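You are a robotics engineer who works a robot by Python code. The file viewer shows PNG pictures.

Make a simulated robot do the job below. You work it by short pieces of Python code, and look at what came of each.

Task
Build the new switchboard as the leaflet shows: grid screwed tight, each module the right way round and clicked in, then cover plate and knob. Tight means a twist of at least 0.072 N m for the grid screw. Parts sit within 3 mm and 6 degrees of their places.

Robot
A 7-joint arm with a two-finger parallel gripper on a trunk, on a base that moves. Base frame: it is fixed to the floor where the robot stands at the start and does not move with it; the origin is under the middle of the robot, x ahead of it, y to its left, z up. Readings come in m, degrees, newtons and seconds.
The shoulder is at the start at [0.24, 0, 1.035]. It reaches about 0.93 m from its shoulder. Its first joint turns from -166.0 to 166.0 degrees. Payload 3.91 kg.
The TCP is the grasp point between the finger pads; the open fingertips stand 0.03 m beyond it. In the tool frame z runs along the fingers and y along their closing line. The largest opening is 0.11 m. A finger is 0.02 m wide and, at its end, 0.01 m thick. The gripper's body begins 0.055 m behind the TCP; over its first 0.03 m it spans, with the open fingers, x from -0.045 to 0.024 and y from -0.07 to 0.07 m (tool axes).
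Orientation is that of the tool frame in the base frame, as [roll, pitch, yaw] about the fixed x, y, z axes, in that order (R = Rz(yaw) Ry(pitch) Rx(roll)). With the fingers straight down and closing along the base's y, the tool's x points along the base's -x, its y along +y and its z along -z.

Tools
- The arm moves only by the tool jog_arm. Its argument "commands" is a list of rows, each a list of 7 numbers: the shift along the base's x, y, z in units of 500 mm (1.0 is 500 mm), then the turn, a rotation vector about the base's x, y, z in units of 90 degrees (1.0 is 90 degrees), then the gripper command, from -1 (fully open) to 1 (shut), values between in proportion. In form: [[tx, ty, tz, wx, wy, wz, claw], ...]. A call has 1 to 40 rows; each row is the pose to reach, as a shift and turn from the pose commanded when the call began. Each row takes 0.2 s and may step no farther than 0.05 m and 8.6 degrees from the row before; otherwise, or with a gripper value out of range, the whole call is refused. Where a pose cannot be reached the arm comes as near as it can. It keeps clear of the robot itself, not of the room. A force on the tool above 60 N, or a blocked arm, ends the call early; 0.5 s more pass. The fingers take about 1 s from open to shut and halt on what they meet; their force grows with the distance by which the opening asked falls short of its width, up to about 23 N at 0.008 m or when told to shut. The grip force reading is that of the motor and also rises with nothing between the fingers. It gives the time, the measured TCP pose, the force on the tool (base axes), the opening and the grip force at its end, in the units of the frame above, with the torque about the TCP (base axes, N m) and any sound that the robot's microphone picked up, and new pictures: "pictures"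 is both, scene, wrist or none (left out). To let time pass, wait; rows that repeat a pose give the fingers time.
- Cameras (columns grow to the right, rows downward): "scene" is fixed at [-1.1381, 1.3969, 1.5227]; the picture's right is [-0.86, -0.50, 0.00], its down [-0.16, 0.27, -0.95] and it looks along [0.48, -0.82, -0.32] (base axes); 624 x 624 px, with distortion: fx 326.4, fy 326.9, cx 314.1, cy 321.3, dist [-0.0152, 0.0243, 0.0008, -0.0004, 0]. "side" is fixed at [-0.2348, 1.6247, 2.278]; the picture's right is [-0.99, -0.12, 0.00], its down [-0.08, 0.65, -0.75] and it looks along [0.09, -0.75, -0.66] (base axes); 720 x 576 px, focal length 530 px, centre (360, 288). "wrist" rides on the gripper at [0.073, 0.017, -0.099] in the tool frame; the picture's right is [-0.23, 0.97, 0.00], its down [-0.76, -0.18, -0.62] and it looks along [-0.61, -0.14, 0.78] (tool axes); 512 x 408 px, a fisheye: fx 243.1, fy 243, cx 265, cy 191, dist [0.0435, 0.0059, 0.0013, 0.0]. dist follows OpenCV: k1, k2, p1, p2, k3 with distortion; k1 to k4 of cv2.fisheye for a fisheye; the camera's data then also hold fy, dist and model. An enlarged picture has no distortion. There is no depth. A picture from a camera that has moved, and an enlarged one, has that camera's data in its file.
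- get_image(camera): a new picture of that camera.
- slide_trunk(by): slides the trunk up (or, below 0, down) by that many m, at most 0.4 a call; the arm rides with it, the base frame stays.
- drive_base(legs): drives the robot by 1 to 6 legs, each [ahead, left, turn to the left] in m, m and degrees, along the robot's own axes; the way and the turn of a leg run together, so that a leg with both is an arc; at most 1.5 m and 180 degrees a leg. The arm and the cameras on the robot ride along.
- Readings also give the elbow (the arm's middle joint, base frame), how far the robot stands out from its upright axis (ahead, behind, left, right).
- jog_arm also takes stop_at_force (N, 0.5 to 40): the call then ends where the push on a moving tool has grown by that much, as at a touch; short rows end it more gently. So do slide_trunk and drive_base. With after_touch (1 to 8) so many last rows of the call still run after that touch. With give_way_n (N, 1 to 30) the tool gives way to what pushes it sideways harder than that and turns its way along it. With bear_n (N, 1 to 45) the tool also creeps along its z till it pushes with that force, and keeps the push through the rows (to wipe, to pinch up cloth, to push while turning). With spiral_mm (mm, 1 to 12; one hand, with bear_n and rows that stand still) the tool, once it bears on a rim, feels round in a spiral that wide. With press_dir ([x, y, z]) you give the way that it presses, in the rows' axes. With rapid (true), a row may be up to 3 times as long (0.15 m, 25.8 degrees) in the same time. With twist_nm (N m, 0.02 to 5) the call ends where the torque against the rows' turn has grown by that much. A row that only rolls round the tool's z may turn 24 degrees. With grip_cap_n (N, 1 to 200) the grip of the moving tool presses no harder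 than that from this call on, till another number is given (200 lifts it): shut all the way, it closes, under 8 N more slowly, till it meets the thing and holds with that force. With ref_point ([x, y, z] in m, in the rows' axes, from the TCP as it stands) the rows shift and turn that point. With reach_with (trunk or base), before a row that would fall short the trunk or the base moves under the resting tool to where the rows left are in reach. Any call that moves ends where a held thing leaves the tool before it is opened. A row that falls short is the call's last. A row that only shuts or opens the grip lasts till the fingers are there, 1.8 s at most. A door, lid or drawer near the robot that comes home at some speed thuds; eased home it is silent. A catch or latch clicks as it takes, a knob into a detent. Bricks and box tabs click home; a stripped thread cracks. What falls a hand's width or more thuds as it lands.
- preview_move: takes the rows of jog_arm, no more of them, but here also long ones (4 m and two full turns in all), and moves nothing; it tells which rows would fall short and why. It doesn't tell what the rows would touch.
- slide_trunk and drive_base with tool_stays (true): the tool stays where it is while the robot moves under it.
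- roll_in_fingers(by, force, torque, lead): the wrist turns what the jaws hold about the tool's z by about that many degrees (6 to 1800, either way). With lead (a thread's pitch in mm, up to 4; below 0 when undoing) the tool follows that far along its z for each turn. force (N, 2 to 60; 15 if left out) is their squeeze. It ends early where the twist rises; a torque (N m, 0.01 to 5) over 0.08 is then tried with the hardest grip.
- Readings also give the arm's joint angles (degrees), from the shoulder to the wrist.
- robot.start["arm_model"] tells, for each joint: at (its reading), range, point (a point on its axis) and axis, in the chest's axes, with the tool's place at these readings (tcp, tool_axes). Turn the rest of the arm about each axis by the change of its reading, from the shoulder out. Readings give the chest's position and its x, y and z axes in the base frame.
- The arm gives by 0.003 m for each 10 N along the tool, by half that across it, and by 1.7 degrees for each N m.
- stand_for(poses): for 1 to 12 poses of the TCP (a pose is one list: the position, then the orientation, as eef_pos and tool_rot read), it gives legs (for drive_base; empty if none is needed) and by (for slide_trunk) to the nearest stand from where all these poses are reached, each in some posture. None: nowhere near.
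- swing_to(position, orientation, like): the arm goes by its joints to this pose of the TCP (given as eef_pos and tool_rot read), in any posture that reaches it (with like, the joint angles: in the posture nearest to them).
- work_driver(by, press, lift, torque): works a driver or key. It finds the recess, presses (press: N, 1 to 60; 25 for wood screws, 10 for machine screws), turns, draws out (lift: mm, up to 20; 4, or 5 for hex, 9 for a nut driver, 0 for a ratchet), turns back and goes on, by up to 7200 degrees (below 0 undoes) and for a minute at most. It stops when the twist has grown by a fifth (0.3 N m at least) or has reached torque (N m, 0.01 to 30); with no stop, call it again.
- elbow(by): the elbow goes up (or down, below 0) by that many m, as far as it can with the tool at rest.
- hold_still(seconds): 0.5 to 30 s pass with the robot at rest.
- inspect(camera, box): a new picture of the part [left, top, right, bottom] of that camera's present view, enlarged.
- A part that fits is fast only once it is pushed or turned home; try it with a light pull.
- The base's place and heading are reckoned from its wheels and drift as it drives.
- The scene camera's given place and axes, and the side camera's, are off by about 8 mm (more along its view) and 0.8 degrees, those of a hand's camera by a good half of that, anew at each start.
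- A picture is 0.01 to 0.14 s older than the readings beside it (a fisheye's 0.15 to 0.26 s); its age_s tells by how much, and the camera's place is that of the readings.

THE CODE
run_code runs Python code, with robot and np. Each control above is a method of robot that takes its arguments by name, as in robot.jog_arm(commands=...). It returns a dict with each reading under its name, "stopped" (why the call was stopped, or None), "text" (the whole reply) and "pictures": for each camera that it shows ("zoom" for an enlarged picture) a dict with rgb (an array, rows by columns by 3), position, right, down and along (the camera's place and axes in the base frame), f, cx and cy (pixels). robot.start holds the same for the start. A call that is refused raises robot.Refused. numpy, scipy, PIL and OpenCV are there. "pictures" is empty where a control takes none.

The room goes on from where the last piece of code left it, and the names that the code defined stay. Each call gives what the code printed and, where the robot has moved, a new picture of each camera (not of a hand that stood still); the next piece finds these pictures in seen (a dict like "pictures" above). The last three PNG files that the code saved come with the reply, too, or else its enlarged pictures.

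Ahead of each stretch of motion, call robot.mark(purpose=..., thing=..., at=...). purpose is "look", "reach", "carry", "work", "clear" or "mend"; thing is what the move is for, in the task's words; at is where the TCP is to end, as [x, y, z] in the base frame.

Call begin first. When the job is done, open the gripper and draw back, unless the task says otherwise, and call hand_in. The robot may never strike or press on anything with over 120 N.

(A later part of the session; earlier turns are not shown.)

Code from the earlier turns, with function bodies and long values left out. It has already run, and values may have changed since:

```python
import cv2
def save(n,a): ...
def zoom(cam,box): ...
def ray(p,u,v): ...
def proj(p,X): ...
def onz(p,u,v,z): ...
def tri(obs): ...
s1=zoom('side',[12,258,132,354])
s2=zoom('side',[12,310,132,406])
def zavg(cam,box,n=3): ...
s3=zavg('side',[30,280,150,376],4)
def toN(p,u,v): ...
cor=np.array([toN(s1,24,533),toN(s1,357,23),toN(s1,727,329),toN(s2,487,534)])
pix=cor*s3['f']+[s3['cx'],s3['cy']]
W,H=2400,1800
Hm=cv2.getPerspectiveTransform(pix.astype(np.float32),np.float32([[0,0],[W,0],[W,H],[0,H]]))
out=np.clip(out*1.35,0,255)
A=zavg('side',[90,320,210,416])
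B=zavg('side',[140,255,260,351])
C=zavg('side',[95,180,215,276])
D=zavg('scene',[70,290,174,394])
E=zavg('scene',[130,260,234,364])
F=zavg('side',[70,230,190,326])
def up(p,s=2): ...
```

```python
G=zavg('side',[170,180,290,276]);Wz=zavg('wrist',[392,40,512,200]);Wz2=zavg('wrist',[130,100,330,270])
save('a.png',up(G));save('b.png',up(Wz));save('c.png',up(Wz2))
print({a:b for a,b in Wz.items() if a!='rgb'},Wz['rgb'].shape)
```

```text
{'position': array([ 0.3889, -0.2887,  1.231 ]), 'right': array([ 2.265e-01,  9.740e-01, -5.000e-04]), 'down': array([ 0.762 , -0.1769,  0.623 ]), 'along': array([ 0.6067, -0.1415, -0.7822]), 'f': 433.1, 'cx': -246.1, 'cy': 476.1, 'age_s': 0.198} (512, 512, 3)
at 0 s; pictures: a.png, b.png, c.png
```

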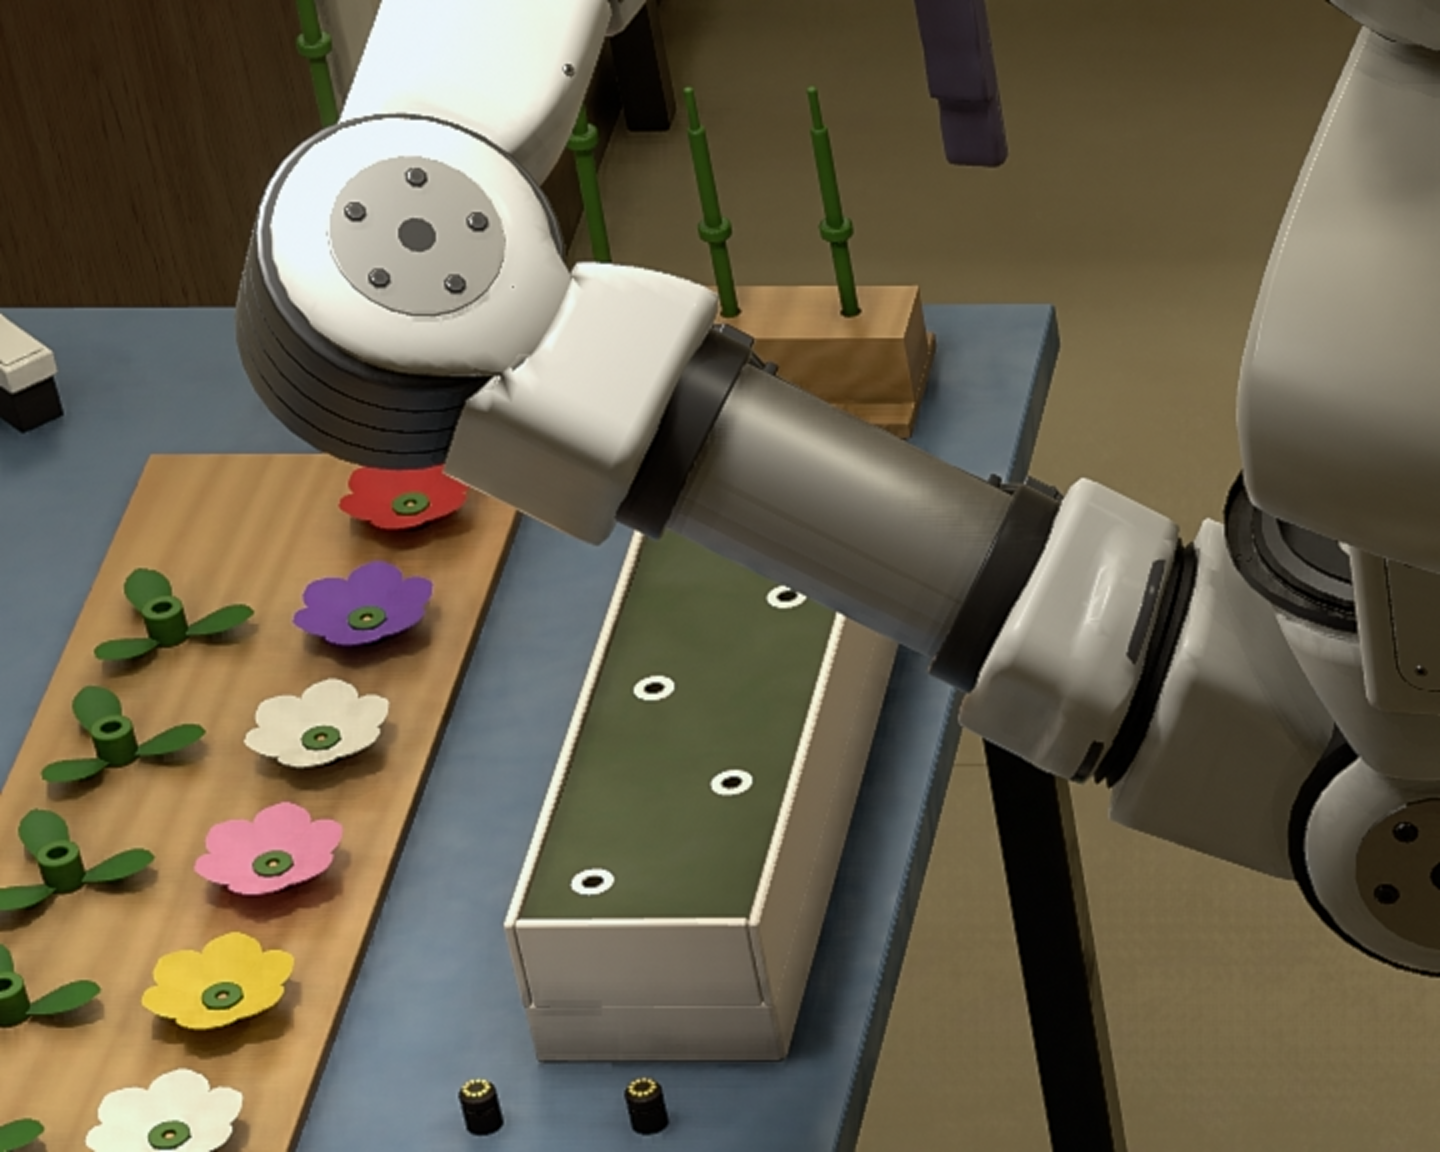

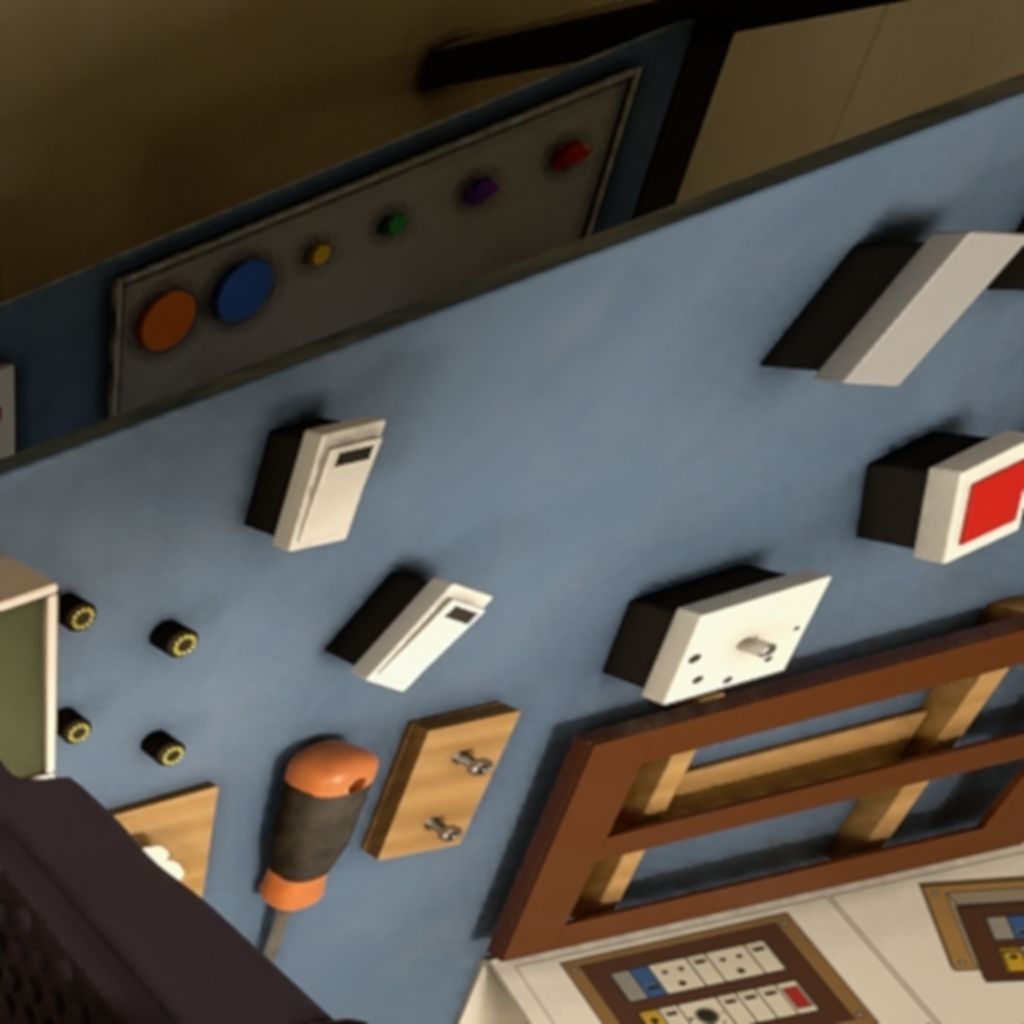

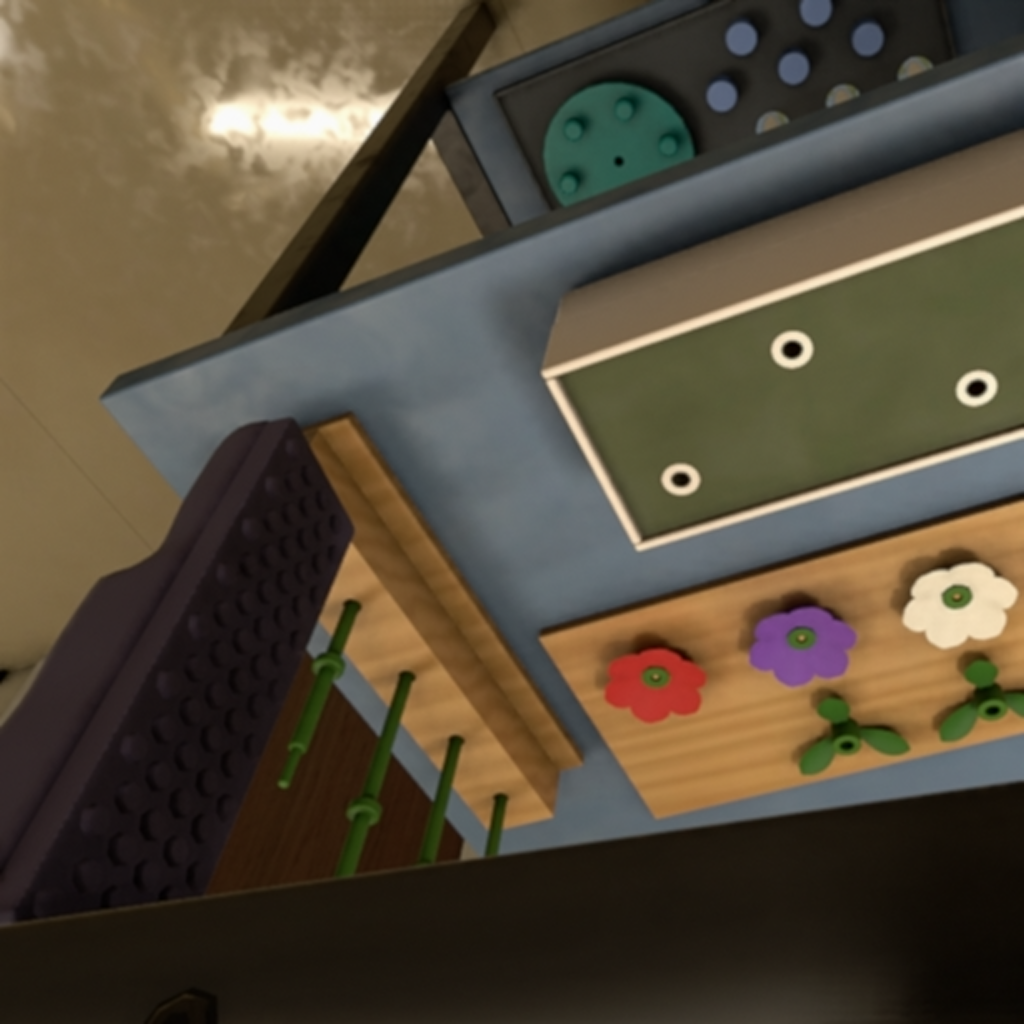

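```python
def h(u,v,s=2): return ((u+.5)/s-.5,(v+.5)/s-.5)
pts={
'pinL':[(A,797,845),(D,416,708)],'pinR':[(A,992,293),(D,831,549),(B,392,1073),(E,113,907)],
'holeL':[(A,979,847),(D,497,730)],'holeR':[(A,1158,297),(D,909,568)],
'ringL':[(A,134,1014),(D,82,741)],'ringR':[(A,382,450),(D,517,583)],
'gholeL':[(A,315,1014),(D,157,759)],'gholeR':[(A,548,450),(D,590,598)],
'bs1':[(A,743,995),(D,359,807)],'bs2':[(A,1243,992),(D,586,862)],'bs3':[(A,1428,333),(D,1066,654)],
'tabc':[(A,1368,1124),(D,584,941)],
'scr1':[(B,354,507),(E,446,760),(Wz,452,833)],'scr2':[(B,470,513),(E,495,772),(Wz,481,767)],
'shaft':[(B,505,652),(E,418,800),(Wz,768,650)],'tip':[(B,30,428),(E,362,731)],
'knob':[(C,787,386),(E,926,472)],
'fl_purple':[(C,198,496),(E,408,284)],'fl_red':[(C,275,203),(E,545,179)],'fl_white':[(C,418,137),(E,691,215)],
'leafBR':[(F,748,991),(D,874,420)],'leafTR':[(F,17,382),(D,632,-8)],
'plh1':[(G,592,881),(E,969,615)],'plh2':[(G,731,782),(E,1091,597)],'plh3':[(G,653,688),(E,1100,563),(Wz2,976,388)],
'sock1':[(B,468,948),(D,964,541)],'sock2':[(F,466,691),(D,891,303)],
'cov1':[(A,333,361),(D,541,540)],'cov2':[(B,411,618),(D,1138,441),(Wz,588,742)],'cov3':[(F,807,920),(D,926,405)],
'swA':[(B,1061,302),(E,882,741),(Wz,353,456)],'swB':[(B,779,411),(E,686,759),(Wz,461,613)],
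'swC':[(F,580,457),(E,347,605)],'swD':[(C,628,327),(E,864,427)],
}
P0={}
for k,v in pts.items():
    X,e=tri([(p,*h(u,w)) for p,u,w in v]);P0[k]=X;print(k,X.round(4),np.round(e,4))
```

```text
pinL [0.5815 0.6004 0.85  ] [0.0043 0.0043]
pinR [0.6088 0.3927 0.8496] [0.004  0.0039 0.004  0.0042]
holeL [0.5314 0.594  0.8485] [0.004 0.004]
holeR [0.5594 0.3858 0.8469] [0.0039 0.0039]
ringL [0.7616 0.6542 0.8149] [0.0046 0.0046]
ringR [0.7892 0.4467 0.8141] [0.0046 0.0046]
gholeL [0.7112 0.648  0.815 ] [0.0047 0.0047]
gholeR [0.7392 0.44   0.8137] [0.0048 0.0048]
bs1 [0.5987 0.6231 0.8085] [0.0042 0.0042]
bs2 [0.4589 0.6055 0.809 ] [0.0038 0.0038]
bs3 [0.4924 0.3565 0.807 ] [0.0032 0.0032]
tabc [0.4143 0.6351 0.7962] [0.0041 0.0041]
scr1 [0.7256 0.1341 0.8345] [0.0064 0.0102 0.0056]
scr2 [0.6864 0.1321 0.834 ] [0.0056 0.0098 0.0057]
shaft [0.6397 0.2113 0.8499] [0.0056 0.0095 0.0056]
tip [0.8845 0.0696 0.7993] [0.0044 0.0044]
knob [ 1.0494 -0.5102  0.8035] [0.0037 0.0037]
fl_purple [ 1.0445 -0.1138  1.014 ] [0.0045 0.0045]
fl_red [ 1.0604 -0.2341  1.0596] [0.0043 0.0043]
fl_white [ 1.0768 -0.3559  1.014 ] [0.0046 0.0046]
leafBR [0.8546 0.2167 0.8171] [0.0064 0.0064]
leafTR [1.0467 0.1927 1.0323] [0.002 0.002]
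plh1 [ 0.6123 -0.1495  0.8552] [0.0031 0.0031]
plh2 [ 0.5809 -0.2165  0.8539] [0.003 0.003]
plh3 [ 0.6136 -0.2455  0.8693] [0.0055 0.0116 0.0071]
sock1 [0.6187 0.3199 0.8276] [0.0037 0.0037]
sock2 [1.0092 0.1002 0.8296] [0.0044 0.0044]
cov1 [0.8155 0.4193 0.8219] [0.0056 0.0056]
cov2 [0.6866 0.1804 0.8313] [0.0074 0.0105 0.0052]
cov3 [0.8476 0.1877 0.8202] [0.0039 0.0039]
swA [0.5175 0.0127 0.8448] [0.0047 0.0095 0.0059]
swB [0.5949 0.0801 0.843 ] [0.0053 0.0105 0.0065]
swC [ 1.0313 -0.0298  0.8282] [0.005 0.005]
swD [ 1.1133 -0.5121  0.8277] [0.0049 0.0049]
at 0 s; pictures: none, as the robot has not moved
```

```python
from scipy.spatial.transform import Rotation as Rot
S=robot.start['pictures']
for a,b in [((241,459),(324,433)),((278,476),(382,437)),((305,445),(388,387)),((273,431),(335,380))]:
    print(tri([(S['scene'],*a),(S['side'],*b)]))
print('far corner',onz(G,*h(1055,305),0.796), 'back-left',onz(S['side'],22,413,0.796))
def Rdown(yaw): return Rot.from_euler('xyz',[180,0,yaw],degrees=True)
yaw=97.5
poses=[[0.60,0.57,0.89,180,0,yaw],[0.75,0.545,0.85,180,0,yaw],[1.03,-0.04,0.86,180,0,180],[1.03,0.1,0.86,180,0,yaw],[0.53,0.01,0.86,180,0,yaw],[0.52,0.25,0.86,180,0,yaw]]
r=robot.stand_for(poses=poses);print(r['text'])
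r=robot.stand_for(poses=poses+[[1.11,-0.52,0.86,180,0,180]]);print(r['text'])
r=robot.stand_for(poses=[[1.11,-0.52,0.86,180,0,180],[0.58,0.45,0.89,180,0,yaw]]);print(r['text'])
r=robot.stand_for(poses=[[1.11,-0.52,0.86,180,0,180]]);print(r['text'])
Z=zavg('side',[170,100,330,290]);save('a.png',up(Z))
Z2=zavg('scene',[170,200,340,500]);save('b.png',up(Z2))
```

```text
(array([0.12712427, 0.1579164 , 0.01864975]), [0.0017390953931445132, 0.0017390953931441901])
(array([-0.15831544,  0.1442075 ,  0.01171443]), [0.001455320813511221, 0.0014553208135110423])
(array([-0.16234284, -0.15841409,  0.02442219]), [0.00017716564925705138, 0.00017716564925718655])
(array([ 0.12731654, -0.18212074,  0.01094052]), [0.0012165530619278738, 0.0012165530619281753])
far corner [ 0.58093494 -0.63834255  0.796     ] back-left [1.0196712  0.71287784 0.796     ]
legs: None
by: None
legs: None
by: None
legs: None
by: None
legs: [[0.225, -0.45, 0.0]]
by: 0.0
at 0 s; pictures: scene, wrist, side, a.png, b.png
```

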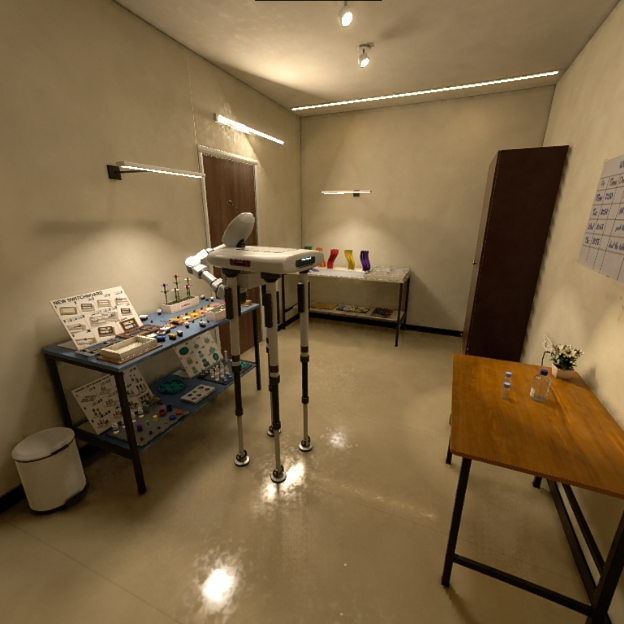

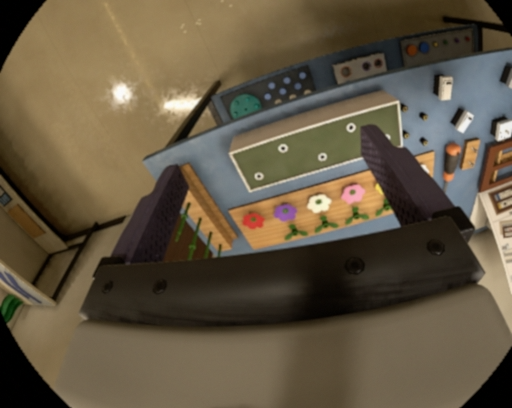

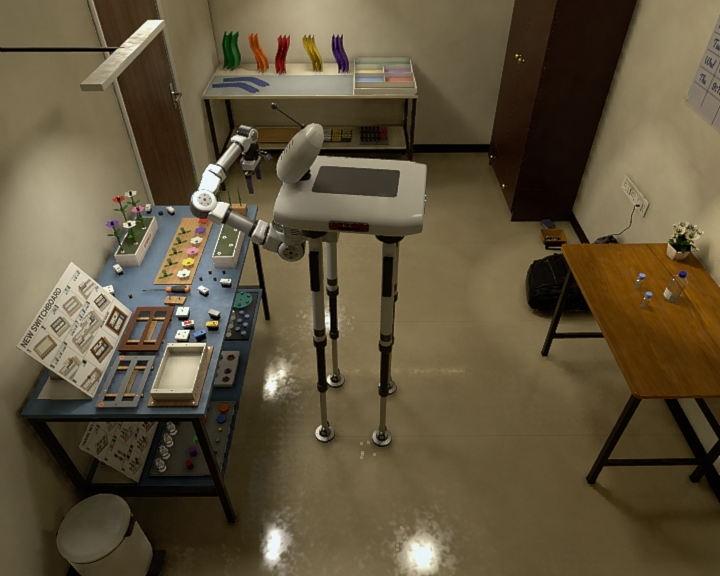

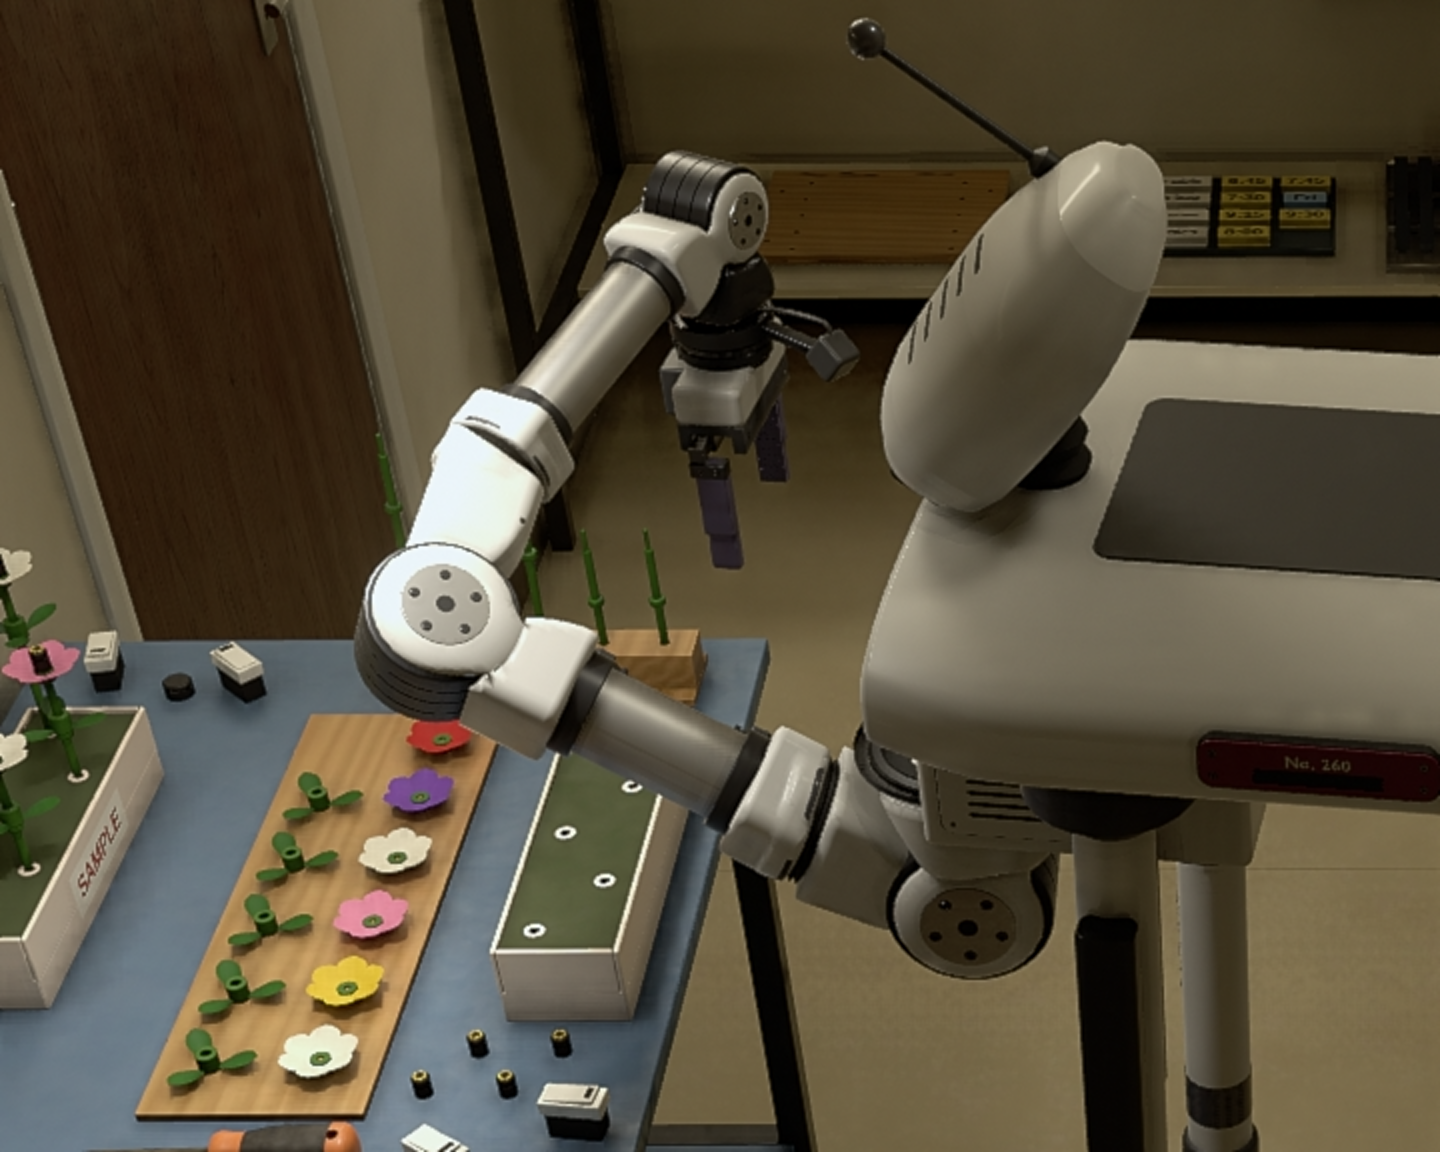

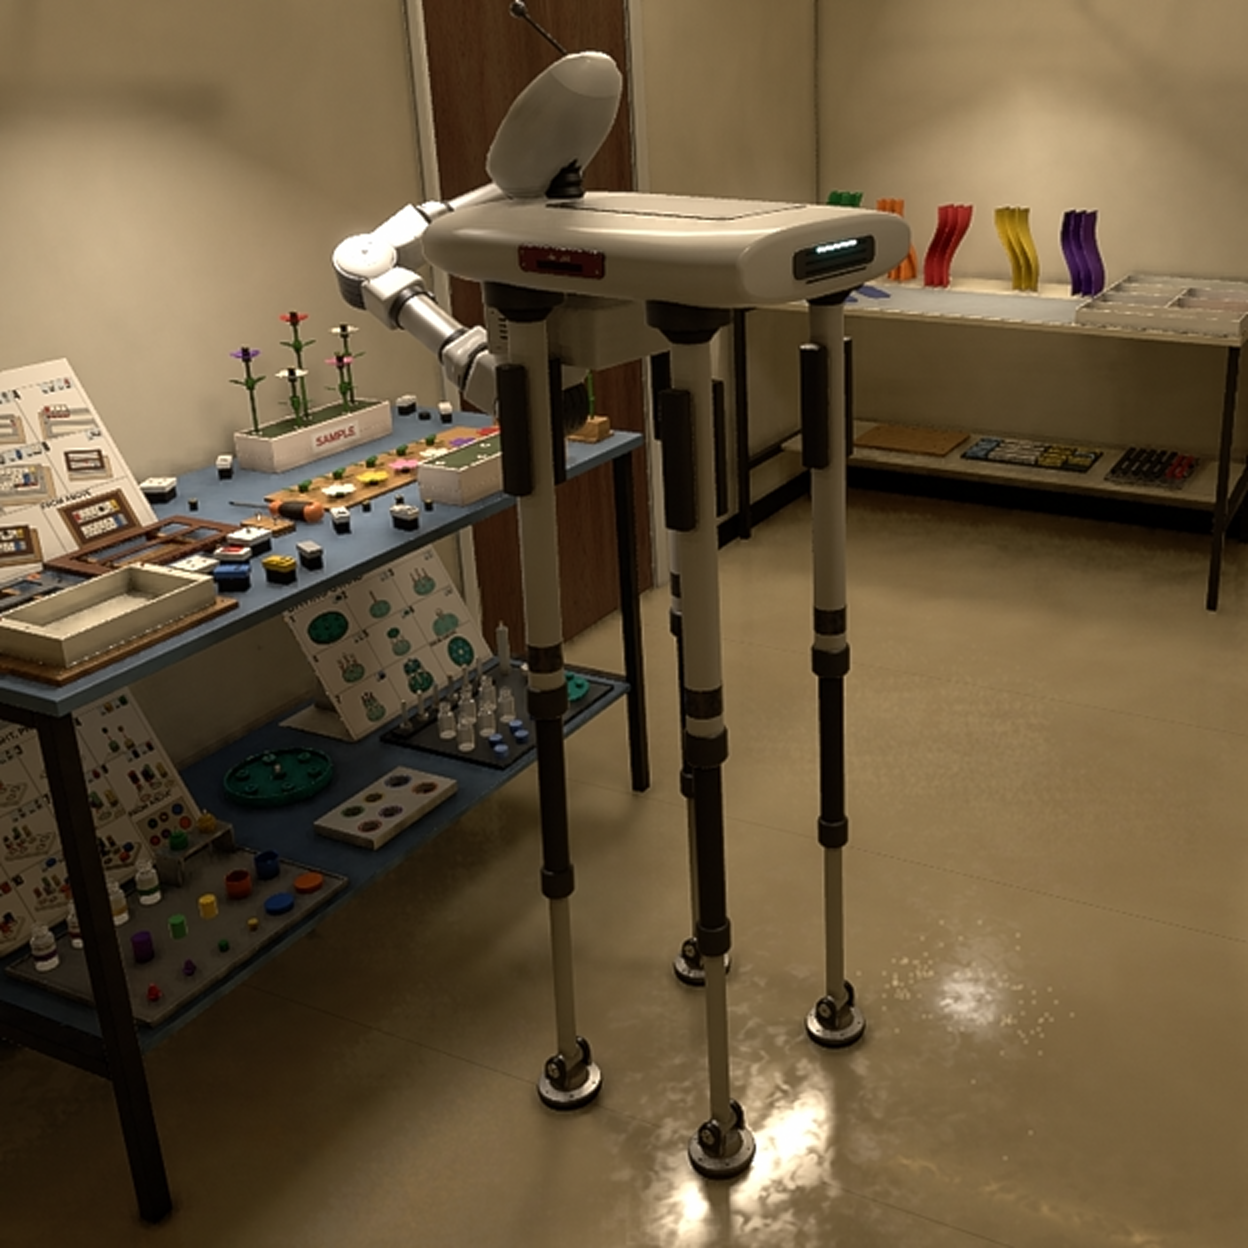

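```python
from scipy.optimize import least_squares
AM=robot.start['arm_model']
q0=np.array(AM['at']);PT=np.array(AM['point']);AX=np.array(AM['axis']);AX/=np.linalg.norm(AX,axis=1)[:,None];RG=np.array(AM['range'])
T0=np.eye(4);T0[:3,:3]=np.array(AM['tool_axes']).T;T0[:3,3]=AM['tcp']
def fk(q,full=False):
    T=np.eye(4);ps=[]
    for i in range(7):
        ps.append(T[:3,:3]@PT[i]+T[:3,3])
        R=Rot.from_rotvec(AX[i]*np.radians(q[i]-q0[i])).as_matrix();E_=np.eye(4);E_[:3,:3]=R;E_[:3,3]=PT[i]-R@PT[i]
        T=T@E_
    return (T@T0,np.array(ps)) if full else T@T0
def ik(pos,R,qi,w=0.0):
    def f(q):
        T=fk(q);return np.r_[(T[:3,3]-pos)*100,Rot.from_matrix(T[:3,:3]@R.T).as_rotvec()*30,(q-qi)*0.0005]
    s=least_squares(f,np.clip(qi,RG[:,0]+1,RG[:,1]-1),bounds=(RG[:,0],RG[:,1]))
    return s.x,np.linalg.norm(s.fun[:6])
print(np.linalg.norm(PT[3]-PT[1]),np.linalg.norm(PT[5]-PT[3]))
for q4 in [2,10,20,40,147]:
    q=q0.copy();q[3]=q4;T,ps=fk(q,True);print(q4,np.linalg.norm(ps[5]-ps[1]))
th=np.radians(7.5);eu=np.array([np.cos(th),np.sin(th)]);ev=np.array([-np.sin(th),np.cos(th)]);O=np.array([0.4143,0.6351])
def uv(X): return np.array([(np.array(X[:2])-O)@eu,(np.array(X[:2])-O)@ev])
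for k,X in P0.items(): print(k,uv(X).round(3),X[2].round(3))
print('robot',uv([0,0]))
```

```text
0.3617744324852158 0.36172788114824656
2 0.7211821579017981
10 0.7234639808893645
20 0.7213600616426399
40 0.7007400605343843
147 0.27207958965183887
pinL [ 0.161 -0.056] 0.85
pinR [ 0.161 -0.266] 0.85
holeL [ 0.111 -0.056] 0.849
holeR [ 0.111 -0.266] 0.847
ringL [ 0.347 -0.026] 0.815
ringR [ 0.347 -0.236] 0.814
gholeL [ 0.296 -0.026] 0.815
gholeR [ 0.297 -0.236] 0.814
bs1 [ 0.181 -0.036] 0.808
bs2 [ 0.04  -0.035] 0.809
bs3 [ 0.041 -0.286] 0.807
tabc [-0.  0.] 0.796
scr1 [ 0.243 -0.537] 0.835
scr2 [ 0.204 -0.534] 0.834
shaft [ 0.168 -0.45 ] 0.85
tip [ 0.392 -0.622] 0.799
knob [ 0.48  -1.218] 0.803
fl_purple [ 0.527 -0.825] 1.014
fl_red [ 0.527 -0.946] 1.06
fl_white [ 0.527 -1.069] 1.014
leafBR [ 0.382 -0.472] 0.817
leafTR [ 0.569 -0.521] 1.032
plh1 [ 0.094 -0.804] 0.855
plh2 [ 0.054 -0.866] 0.854
plh3 [ 0.083 -0.899] 0.869
sock1 [ 0.161 -0.339] 0.828
sock2 [ 0.52  -0.608] 0.83
cov1 [ 0.37  -0.266] 0.822
cov2 [ 0.211 -0.486] 0.831
cov3 [ 0.371 -0.5  ] 0.82
swA [ 0.021 -0.631] 0.845
swB [ 0.107 -0.574] 0.843
swC [ 0.525 -0.74 ] 0.828
swD [ 0.543 -1.229] 0.828
robot [-0.49365279 -0.57558963]
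at 0 s; pictures: none, as the robot has not moved
```

```python
import time
def orth(R):
    U,_,Vt=np.linalg.svd(R);return U@Vt
def camT(p):
    T=np.eye(4);T[:3,:3]=orth(np.array([p['right'],p['down'],p['along']],float).T);T[:3,3]=p['position'];return T
def mosaic(cam='wrist',x0=0,y0=0,x1=512,y1=290,n=96,step=84):
    tiles=[]
    for y in range(y0,y1-20,step):
        for x in range(x0,x1-20,step):
            xx=min(x,x1-n)
            try: tiles.append(zoom(cam,[xx,y,xx+n,y+n]))
            except robot.Refused as e: pass
    return tiles
t=time.time();M0=mosaic();print(len(M0),time.time()-t,[round(p['f']) for p in M0])
for i in range(3):
    r=robot.get_image(camera='wrist');print(r['text'],r['pictures']['wrist']['position'],r['pictures']['wrist']['right'])
def W(u,v,z): return np.r_[O+u*eu+v*ev,z]
ch=np.array([0.1394,0.25,1.0345]);q=q0.copy()
wp=[(np.array([0.462,-0.055,1.13]),-180),(W(0.08,-0.45,1.06),-140),(W(0.12,-0.22,1.0),-82.5),(W(0.297,-0.131,0.95),-82.5),(W(0.297,-0.131,0.84),-82.5),(W(0.111,-0.161,0.87),-82.5),(W(0.243,-0.537,0.86),-82.5),(W(0.111,-0.056,0.88),-82.5),(W(0.035,-0.63,0.85),-82.5)]
for (a,ya),(b,yb) in zip(wp[:-1],wp[1:]):
    for s in np.linspace(0,1,6)[1:]:
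        q,e=ik(a+(b-a)*s-ch,Rdown(ya+(yb-ya)*s).as_matrix(),q)
    print(b.round(3),q.round(0),round(e,3),(fk(q,True)[1][3]+ch).round(2))
```

```text
24 30.322323083877563 [308, 660, 840, 864, 694, 305, 496, 866, 1150, 1167, 925, 574, 545, 924, 1202, 1224, 981, 628, 277, 761, 982, 1005, 820, 276]
taken [ 0.3889 -0.2887  1.231 ] [ 2.265e-01  9.740e-01 -5.000e-04]
taken [ 0.3889 -0.2887  1.231 ] [ 2.265e-01  9.740e-01 -5.000e-04]
taken [ 0.3889 -0.2887  1.231 ] [ 2.265e-01  9.740e-01 -5.000e-04]
[0.552 0.199 1.06 ] [-53.  99.  54. 126.  60. 113.  59.] 0.0 [0.47 0.52 1.11]
[0.562 0.433 1.   ] [-87.  89.  61. 123.  74. 115.  44.] 0.0 [0.29 0.61 1.04]
[0.726 0.544 0.95 ] [-72.  90.  72.  84.  92. 108.  70.] 0.0 [0.38 0.58 1.04]
[0.726 0.544 0.84 ] [-74.  81.  79.  88.  99. 100.  71.] 0.0 [0.37 0.58 0.99]
[0.545 0.49  0.87 ] [-99.  78.  77. 126.  92. 107.  57.] 0.0 [0.22 0.61 0.97]
[0.725 0.134 0.86 ] [-37.  83.  80. 104.  95. 101.  17.] 0.0 [0.54 0.44 1.  ]
[0.532 0.594 0.88 ] [-104.   80.   75.  113.   94.  108.   75.] 0.0 [0.19 0.6  0.98]
[0.531 0.015 0.85 ] [-25.  82.  83. 129.  91. 100. -21.] 0.0 [0.58 0.37 0.99]
at 0 s; pictures: 071_zoom.png, 072_zoom.png, 073_zoom.png
```

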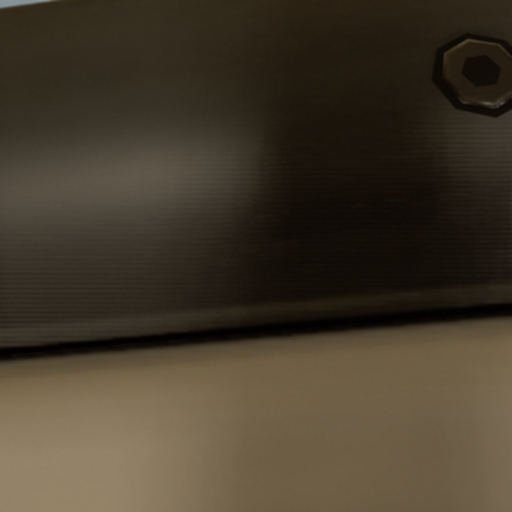

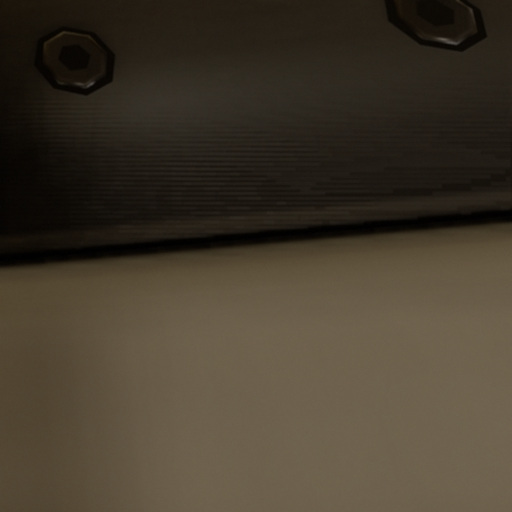

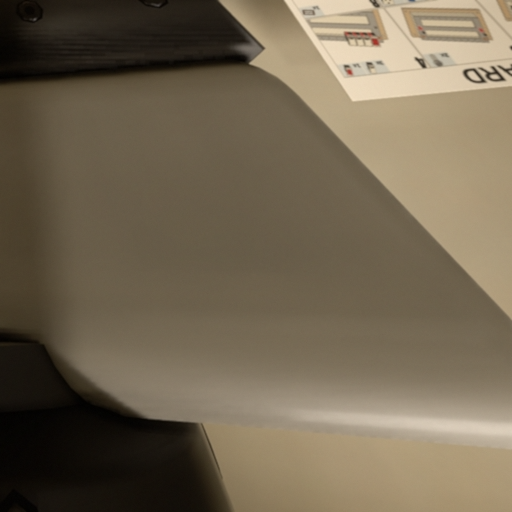

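```python
ST={'last':robot.start,'claw':-1.0}
def brief(r):
    keys=['time_s','eef_pos','tool_rot','force','moment','finger_gap','gripper_force','joint angles']
    print(' | '.join(f"{k}:{r.get(k)}" for k in keys))
    extra=[l for l in r['text'].split('\n') if not any(l.startswith(k) for k in keys+['elbow','trunk travel','robot x','stands out','chest'])]
    if extra or r['stopped']: print('   ',r['stopped'],extra)
def did(r,q=False):
    ST['last']=r
    if not q: brief(r)
    return r
views={}
views['v0']=dict(full=robot.start['pictures']['wrist'],tiles=M0,r=robot.start)
robot.mark(purpose='reach',thing='grid',at=[0.726,0.544,0.84])
r=did(robot.slide_trunk(by=0.10))
r=did(robot.drive_base(legs=[[0.0,0.25,0.0]]))
print(r['text'])
```

```text
time_s:1.8 | eef_pos:[0.4624, -0.305, 1.2317] | tool_rot:[-180.0, 0.0, -180.0] | force:[-0.7, -0.2, -0.4] | moment:[-0.03, 0.02, 0.0] | finger_gap:0.1103 | gripper_force:0.1 | joint angles:[-8.6, 115.2, 59.4, 107.3, 55.1, 108.2, 68.5]
time_s:4.5 | eef_pos:[0.4609, -0.0554, 1.2311] | tool_rot:[-180.0, 0.0, -179.9] | force:[-0.9, 0.5, -0.7] | moment:[-0.01, 0.0, 0.01] | finger_gap:0.1103 | gripper_force:0.1 | joint angles:[-8.6, 115.2, 59.4, 107.3, 55.1, 108.2, 68.5]
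time_s: 4.5
eef_pos: [0.4609, -0.0554, 1.2311]
tool_rot: [-180.0, 0.0, -179.9]
force: [-0.9, 0.5, -0.7]
moment: [-0.01, 0.0, 0.01]
finger_gap: 0.1103
gripper_force: 0.1
joint angles: [-8.6, 115.2, 59.4, 107.3, 55.1, 108.2, 68.5]
elbow: [0.5593, 0.269, 1.307]
trunk travel left (down, up): [-0.65, 0.032]
robot x, y, heading: [-0.0013, 0.2466, 0.4]
stands out: [0.634, 0.34, 0.34, 0.376]
chest position: [0.1382, 0.2497, 1.1356]
chest axes: [[1.0, 0.0022, 0.0], [-0.0022, 1.0, 0.0005], [0.0, -0.0005, 1.0]]
at 4 s; pictures: scene, wrist, side
```

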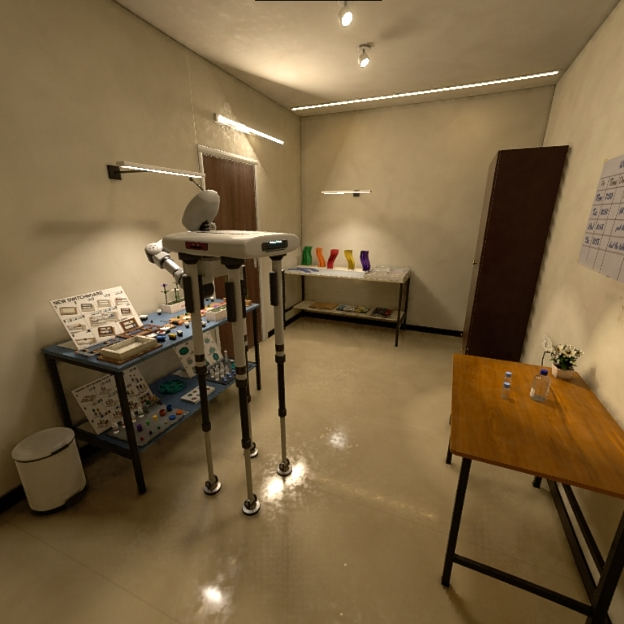

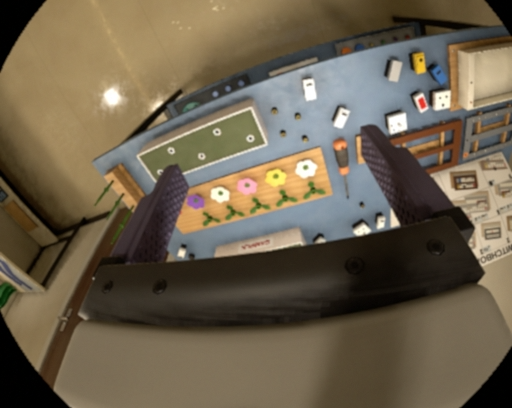

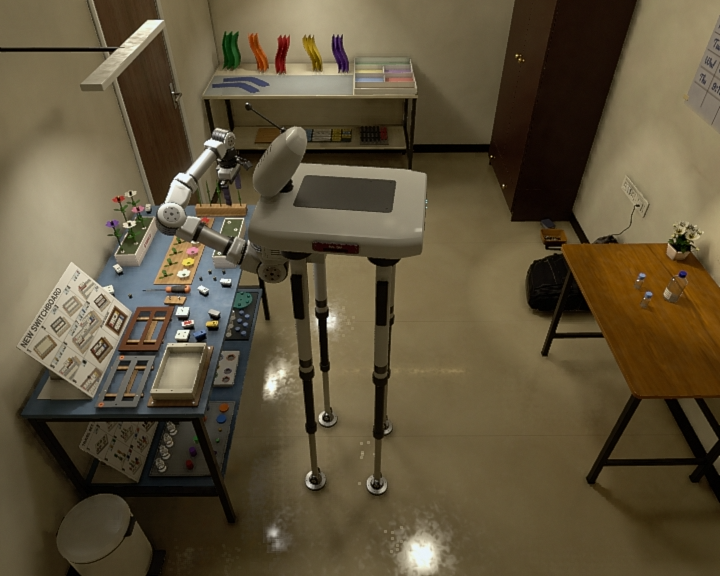

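```python
CAL=np.eye(4)   # true camera = given camera @ CAL
def grab(name,boxes=None,**kw):
    full=robot.get_image(camera='wrist')['pictures']['wrist']
    tiles=mosaic(**kw) if boxes is None else [zoom('wrist',b) for b in boxes]
    views[name]=dict(full=full,tiles=tiles,r=ST['last']);return views[name]
def vT(V): return V.get('G',np.eye(4))@camT(V['full'])@CAL
def sample(V,Xc):
    """Xc: points in the camera frame (...,3) -> colours"""
    sh=Xc.shape[:-1];full=V['full']
    r=np.hypot(Xc[...,0],Xc[...,1]);t_=np.arctan2(r,Xc[...,2]);k=full['dist']
    s=t_*(1+k[0]*t_**2+k[1]*t_**4+k[2]*t_**6)/np.maximum(r,1e-9)
    out=cv2.remap(full['rgb'].astype(np.float32),(full['f']*Xc[...,0]*s+full['cx']).astype(np.float32),(full['fy']*Xc[...,1]*s+full['cy']).astype(np.float32),cv2.INTER_LINEAR)
    acc=out*1e-6;wt=np.full(sh,1e-6,np.float32)
    z=np.maximum(Xc[...,2],1e-6)
    for p in V['tiles']:
        u=(p['f']*Xc[...,0]/z+p['cx']).astype(np.float32);v=(p['f']*Xc[...,1]/z+p['cy']).astype(np.float32)
        Hh,Ww=p['rgb'].shape[:2]
        m=np.clip(np.minimum(np.minimum(u-2,Ww-3-u),np.minimum(v-2,Hh-3-v)),0,30)/30
        if m.max()<=0: continue
        m=m*(p['f']/1000.)**6
        acc+=cv2.remap(p['rgb'].astype(np.float32),u,v,cv2.INTER_LINEAR)*m[...,None];wt+=m
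    return acc/wt[...,None]
def ortho(V,u0,u1,v0,v1,z,ppm=4,grid=0,gain=1.0):
    """top view in table axes: up=+u, left=+v; ppm px per mm"""
    us=np.arange(u1,u0,-0.001/ppm);vs=np.arange(v1,v0,-0.001/ppm)
    VV,UU=np.meshgrid(vs,us)
    X=np.stack([O[0]+UU*eu[0]+VV*ev[0],O[1]+UU*eu[1]+VV*ev[1],np.full_like(UU,z)],-1)
    T=vT(V);im=np.clip(sample(V,(X-T[:3,3])@T[:3,:3])*gain,0,255).astype(np.uint8)
    if grid:
        im=im.copy()
        for u in np.arange(np.ceil(u0/grid)*grid,u1,grid):
            y=int(round((u1-u)*1000*ppm));cv2.line(im,(0,y),(12,y),(255,255,0),1);cv2.putText(im,f'{u*1000:.0f}',(14,y+4),0,0.4,(255,255,0),1)
        for v in np.arange(np.ceil(v0/grid)*grid,v1,grid):
            x=int(round((v1-v)*1000*ppm));cv2.line(im,(x,0),(x,12),(255,255,0),1);cv2.putText(im,f'{v*1000:.0f}',(x-14,24),0,0.4,(255,255,0),1)
    return im
V=grab('v1',x0=132,y0=0,x1=512,y1=270)
save('a.png',ortho(V,-0.03,0.66,-1.3,0.0,0.828,1.2,0.1))
```

```text
at 4 s; pictures: a.png
```

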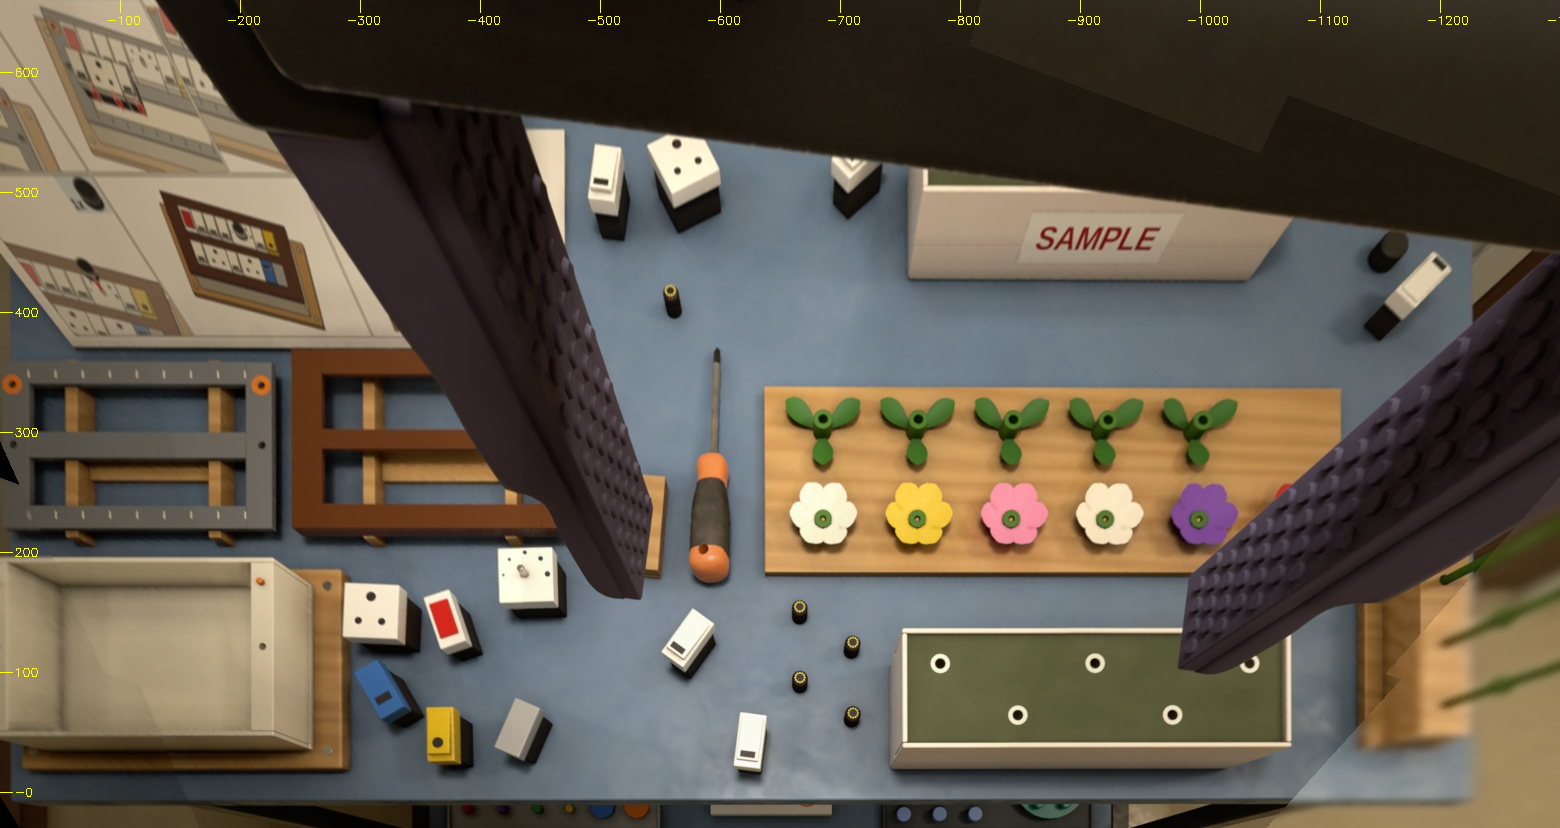

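```python
from scipy.interpolate import CubicSpline, PchipInterpolator
# nominal hand-camera mount, from the start (arm model + chest)
Tt0=T0.copy();Tt0[:3,:3]=orth(Tt0[:3,:3]);Tt0[:3,3]+=np.array(robot.start['chest position'])
MNT=np.linalg.inv(Tt0)@camT(robot.start['pictures']['wrist']);print(MNT.round(4))
def tcpT(p=None):
    if p is None: p=robot.get_image(camera='wrist')['pictures']['wrist']
    return camT(p)@np.linalg.inv(MNT)
def showT(T): 
    e=Rot.from_matrix(T[:3,:3]).as_euler('xyz',degrees=True);return f"uv {uv(T[:3,3]).round(4)} z {T[2,3]:.4f} xyz {T[:3,3].round(4)} rpy {e.round(2)}"
def cl(gap): return float(np.clip(1-2*gap/0.11,-1,1))
def plan(wps,T=None,step=0.035,dstep=6.5,gap=None,gspan=(0,1),hold=0,minrows=2,rounding=0.02):
    """wps: [(pos,Rot or None),...]; a rounded path with an eased speed. returns rows"""
    if T is None: T=tcpT()
    p0=T[:3,3];R0=Rot.from_matrix(T[:3,:3])
    Ps=[p0];Rs=[R0]
    for p,R in wps: Ps.append(np.array(p,float));Rs.append(Rs[-1] if R is None else R)
    rv=[np.zeros(3)]
    for R in Rs[1:]:
        a=(R*R0.inv()).as_rotvec();n=np.linalg.norm(a)
        c=[a]+([a-a/n*2*np.pi] if n>1e-6 else [])
        rv.append(min(c,key=lambda x:np.linalg.norm(x-rv[-1])))
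    Y=np.c_[np.array(Ps)-p0,np.array(rv)]
    seg=np.maximum(np.linalg.norm(np.diff(Y[:,:3],axis=0),axis=1)/step,np.degrees(np.linalg.norm(np.diff(Y[:,3:],axis=0),axis=1))/dstep)+1e-6
    s=np.r_[0,np.cumsum(seg)];L=s[-1]
    ss=np.linspace(0,L,600);Z=np.stack([np.interp(ss,s,Y[:,i]) for i in range(6)],1)
    if len(wps)>1 and rounding>0:
        k=int(min(250,max(1,rounding/step/L*600)));pad=np.r_[2*Z[0]-Z[k:0:-1],Z,2*Z[-1]-Z[-2:-k-2:-1]]
        w=np.hanning(2*k+3)[1:-1];w/=w.sum();Z=np.stack([np.convolve(pad[:,i],w,'valid') for i in range(6)],1)
    n=max(minrows,int(np.ceil(L))+(2 if L>1.5 else 0))
    vel=np.ones(n)
    if n>=5: vel[0]=vel[-1]=0.35;vel[1]=vel[-2]=0.75
    elif n>=3: vel[0]=vel[-1]=0.6
    tt=np.cumsum(vel)/vel.sum()
    c0=ST['claw'];c1=c0 if gap is None else cl(gap)
    rows=[]
    for t in tt:
        y=np.array([np.interp(t*L,ss,Z[:,i]) for i in range(6)])
        g=np.clip((t-gspan[0])/max(1e-6,gspan[1]-gspan[0]),0,1)
        rows.append([*(y[:3]/0.5),*(y[3:]/(np.pi/2)),c0+(c1-c0)*g])
    rows+= [rows[-1]]*hold
    return [[float(x) for x in r] for r in rows]
def run(rows,q=False,**kw):
    for i in range(0,len(rows),40):
        part=np.array(rows[i:i+40])
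        if i:
            b=np.array(rows[i-1]);Rb=Rot.from_rotvec(b[3:6]*np.pi/2)
            part[:,:3]-=b[:3];part[:,3:6]=(Rot.from_rotvec(part[:,3:6]*np.pi/2)*Rb.inv()).as_rotvec()/(np.pi/2)
        r=robot.jog_arm(commands=part.tolist(),**kw);ST['claw']=float(part[-1,6]);did(r,q)
        if r['stopped']: break
    return r
def go(wps,q=False,kw={},**k):
    r=run(plan(wps,**k),q=q,**kw)
    T=tcpT()
    if not q: print('   cam-TCP',showT(T),' miss mm',((T[:3,3]-wps[-1][0])*1000).round(2))
    return r
print(showT(tcpT()))
rows=plan([(W(0.05,-0.43,1.05),Rdown(-140))]);print(len(rows),robot.preview_move(commands=rows)['text'])
r=go([(W(0.05,-0.43,1.05),Rdown(-140))])
V=grab('v2',y1=270)
save('a.png',ortho(V,-0.03,0.45,-0.72,0.02,0.828,1.8,0.05))
```

```text
[[-2.266e-01 -7.620e-01 -6.066e-01  7.340e-02]
 [ 9.740e-01 -1.770e-01 -1.416e-01  1.640e-02]
 [ 5.000e-04 -6.229e-01  7.823e-01 -9.930e-02]
 [ 0.000e+00  0.000e+00  0.000e+00  1.000e+00]]
uv [-0.0409 -0.6909] z 1.2309 xyz [ 0.4639 -0.0552  1.2309] rpy [-1.7994e+02 -7.0000e-02 -1.7992e+02]
12 every row is in reach
time_s:7.3 | eef_pos:[0.5182, 0.2164, 1.0499] | tool_rot:[-179.8, 0.0, -140.2] | force:[0.2, -0.2, 0.4] | moment:[0.0, -0.03, 0.0] | finger_gap:0.1103 | gripper_force:0.2 | joint angles:[-65.2, 98.0, 68.2, 141.2, 68.0, 96.9, 61.4]
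    None ["joints allow a turn about the tool's z of: [110.0, -110.0]"]
   cam-TCP uv [ 0.0483 -0.4272] z 1.0494 xyz [0.5179 0.2179 1.0494] rpy [-1.7990e+02  4.0000e-02 -1.4013e+02]  miss mm [-2.09  2.57 -0.62]
at 7 s; pictures: scene, wrist, side, a.png
```

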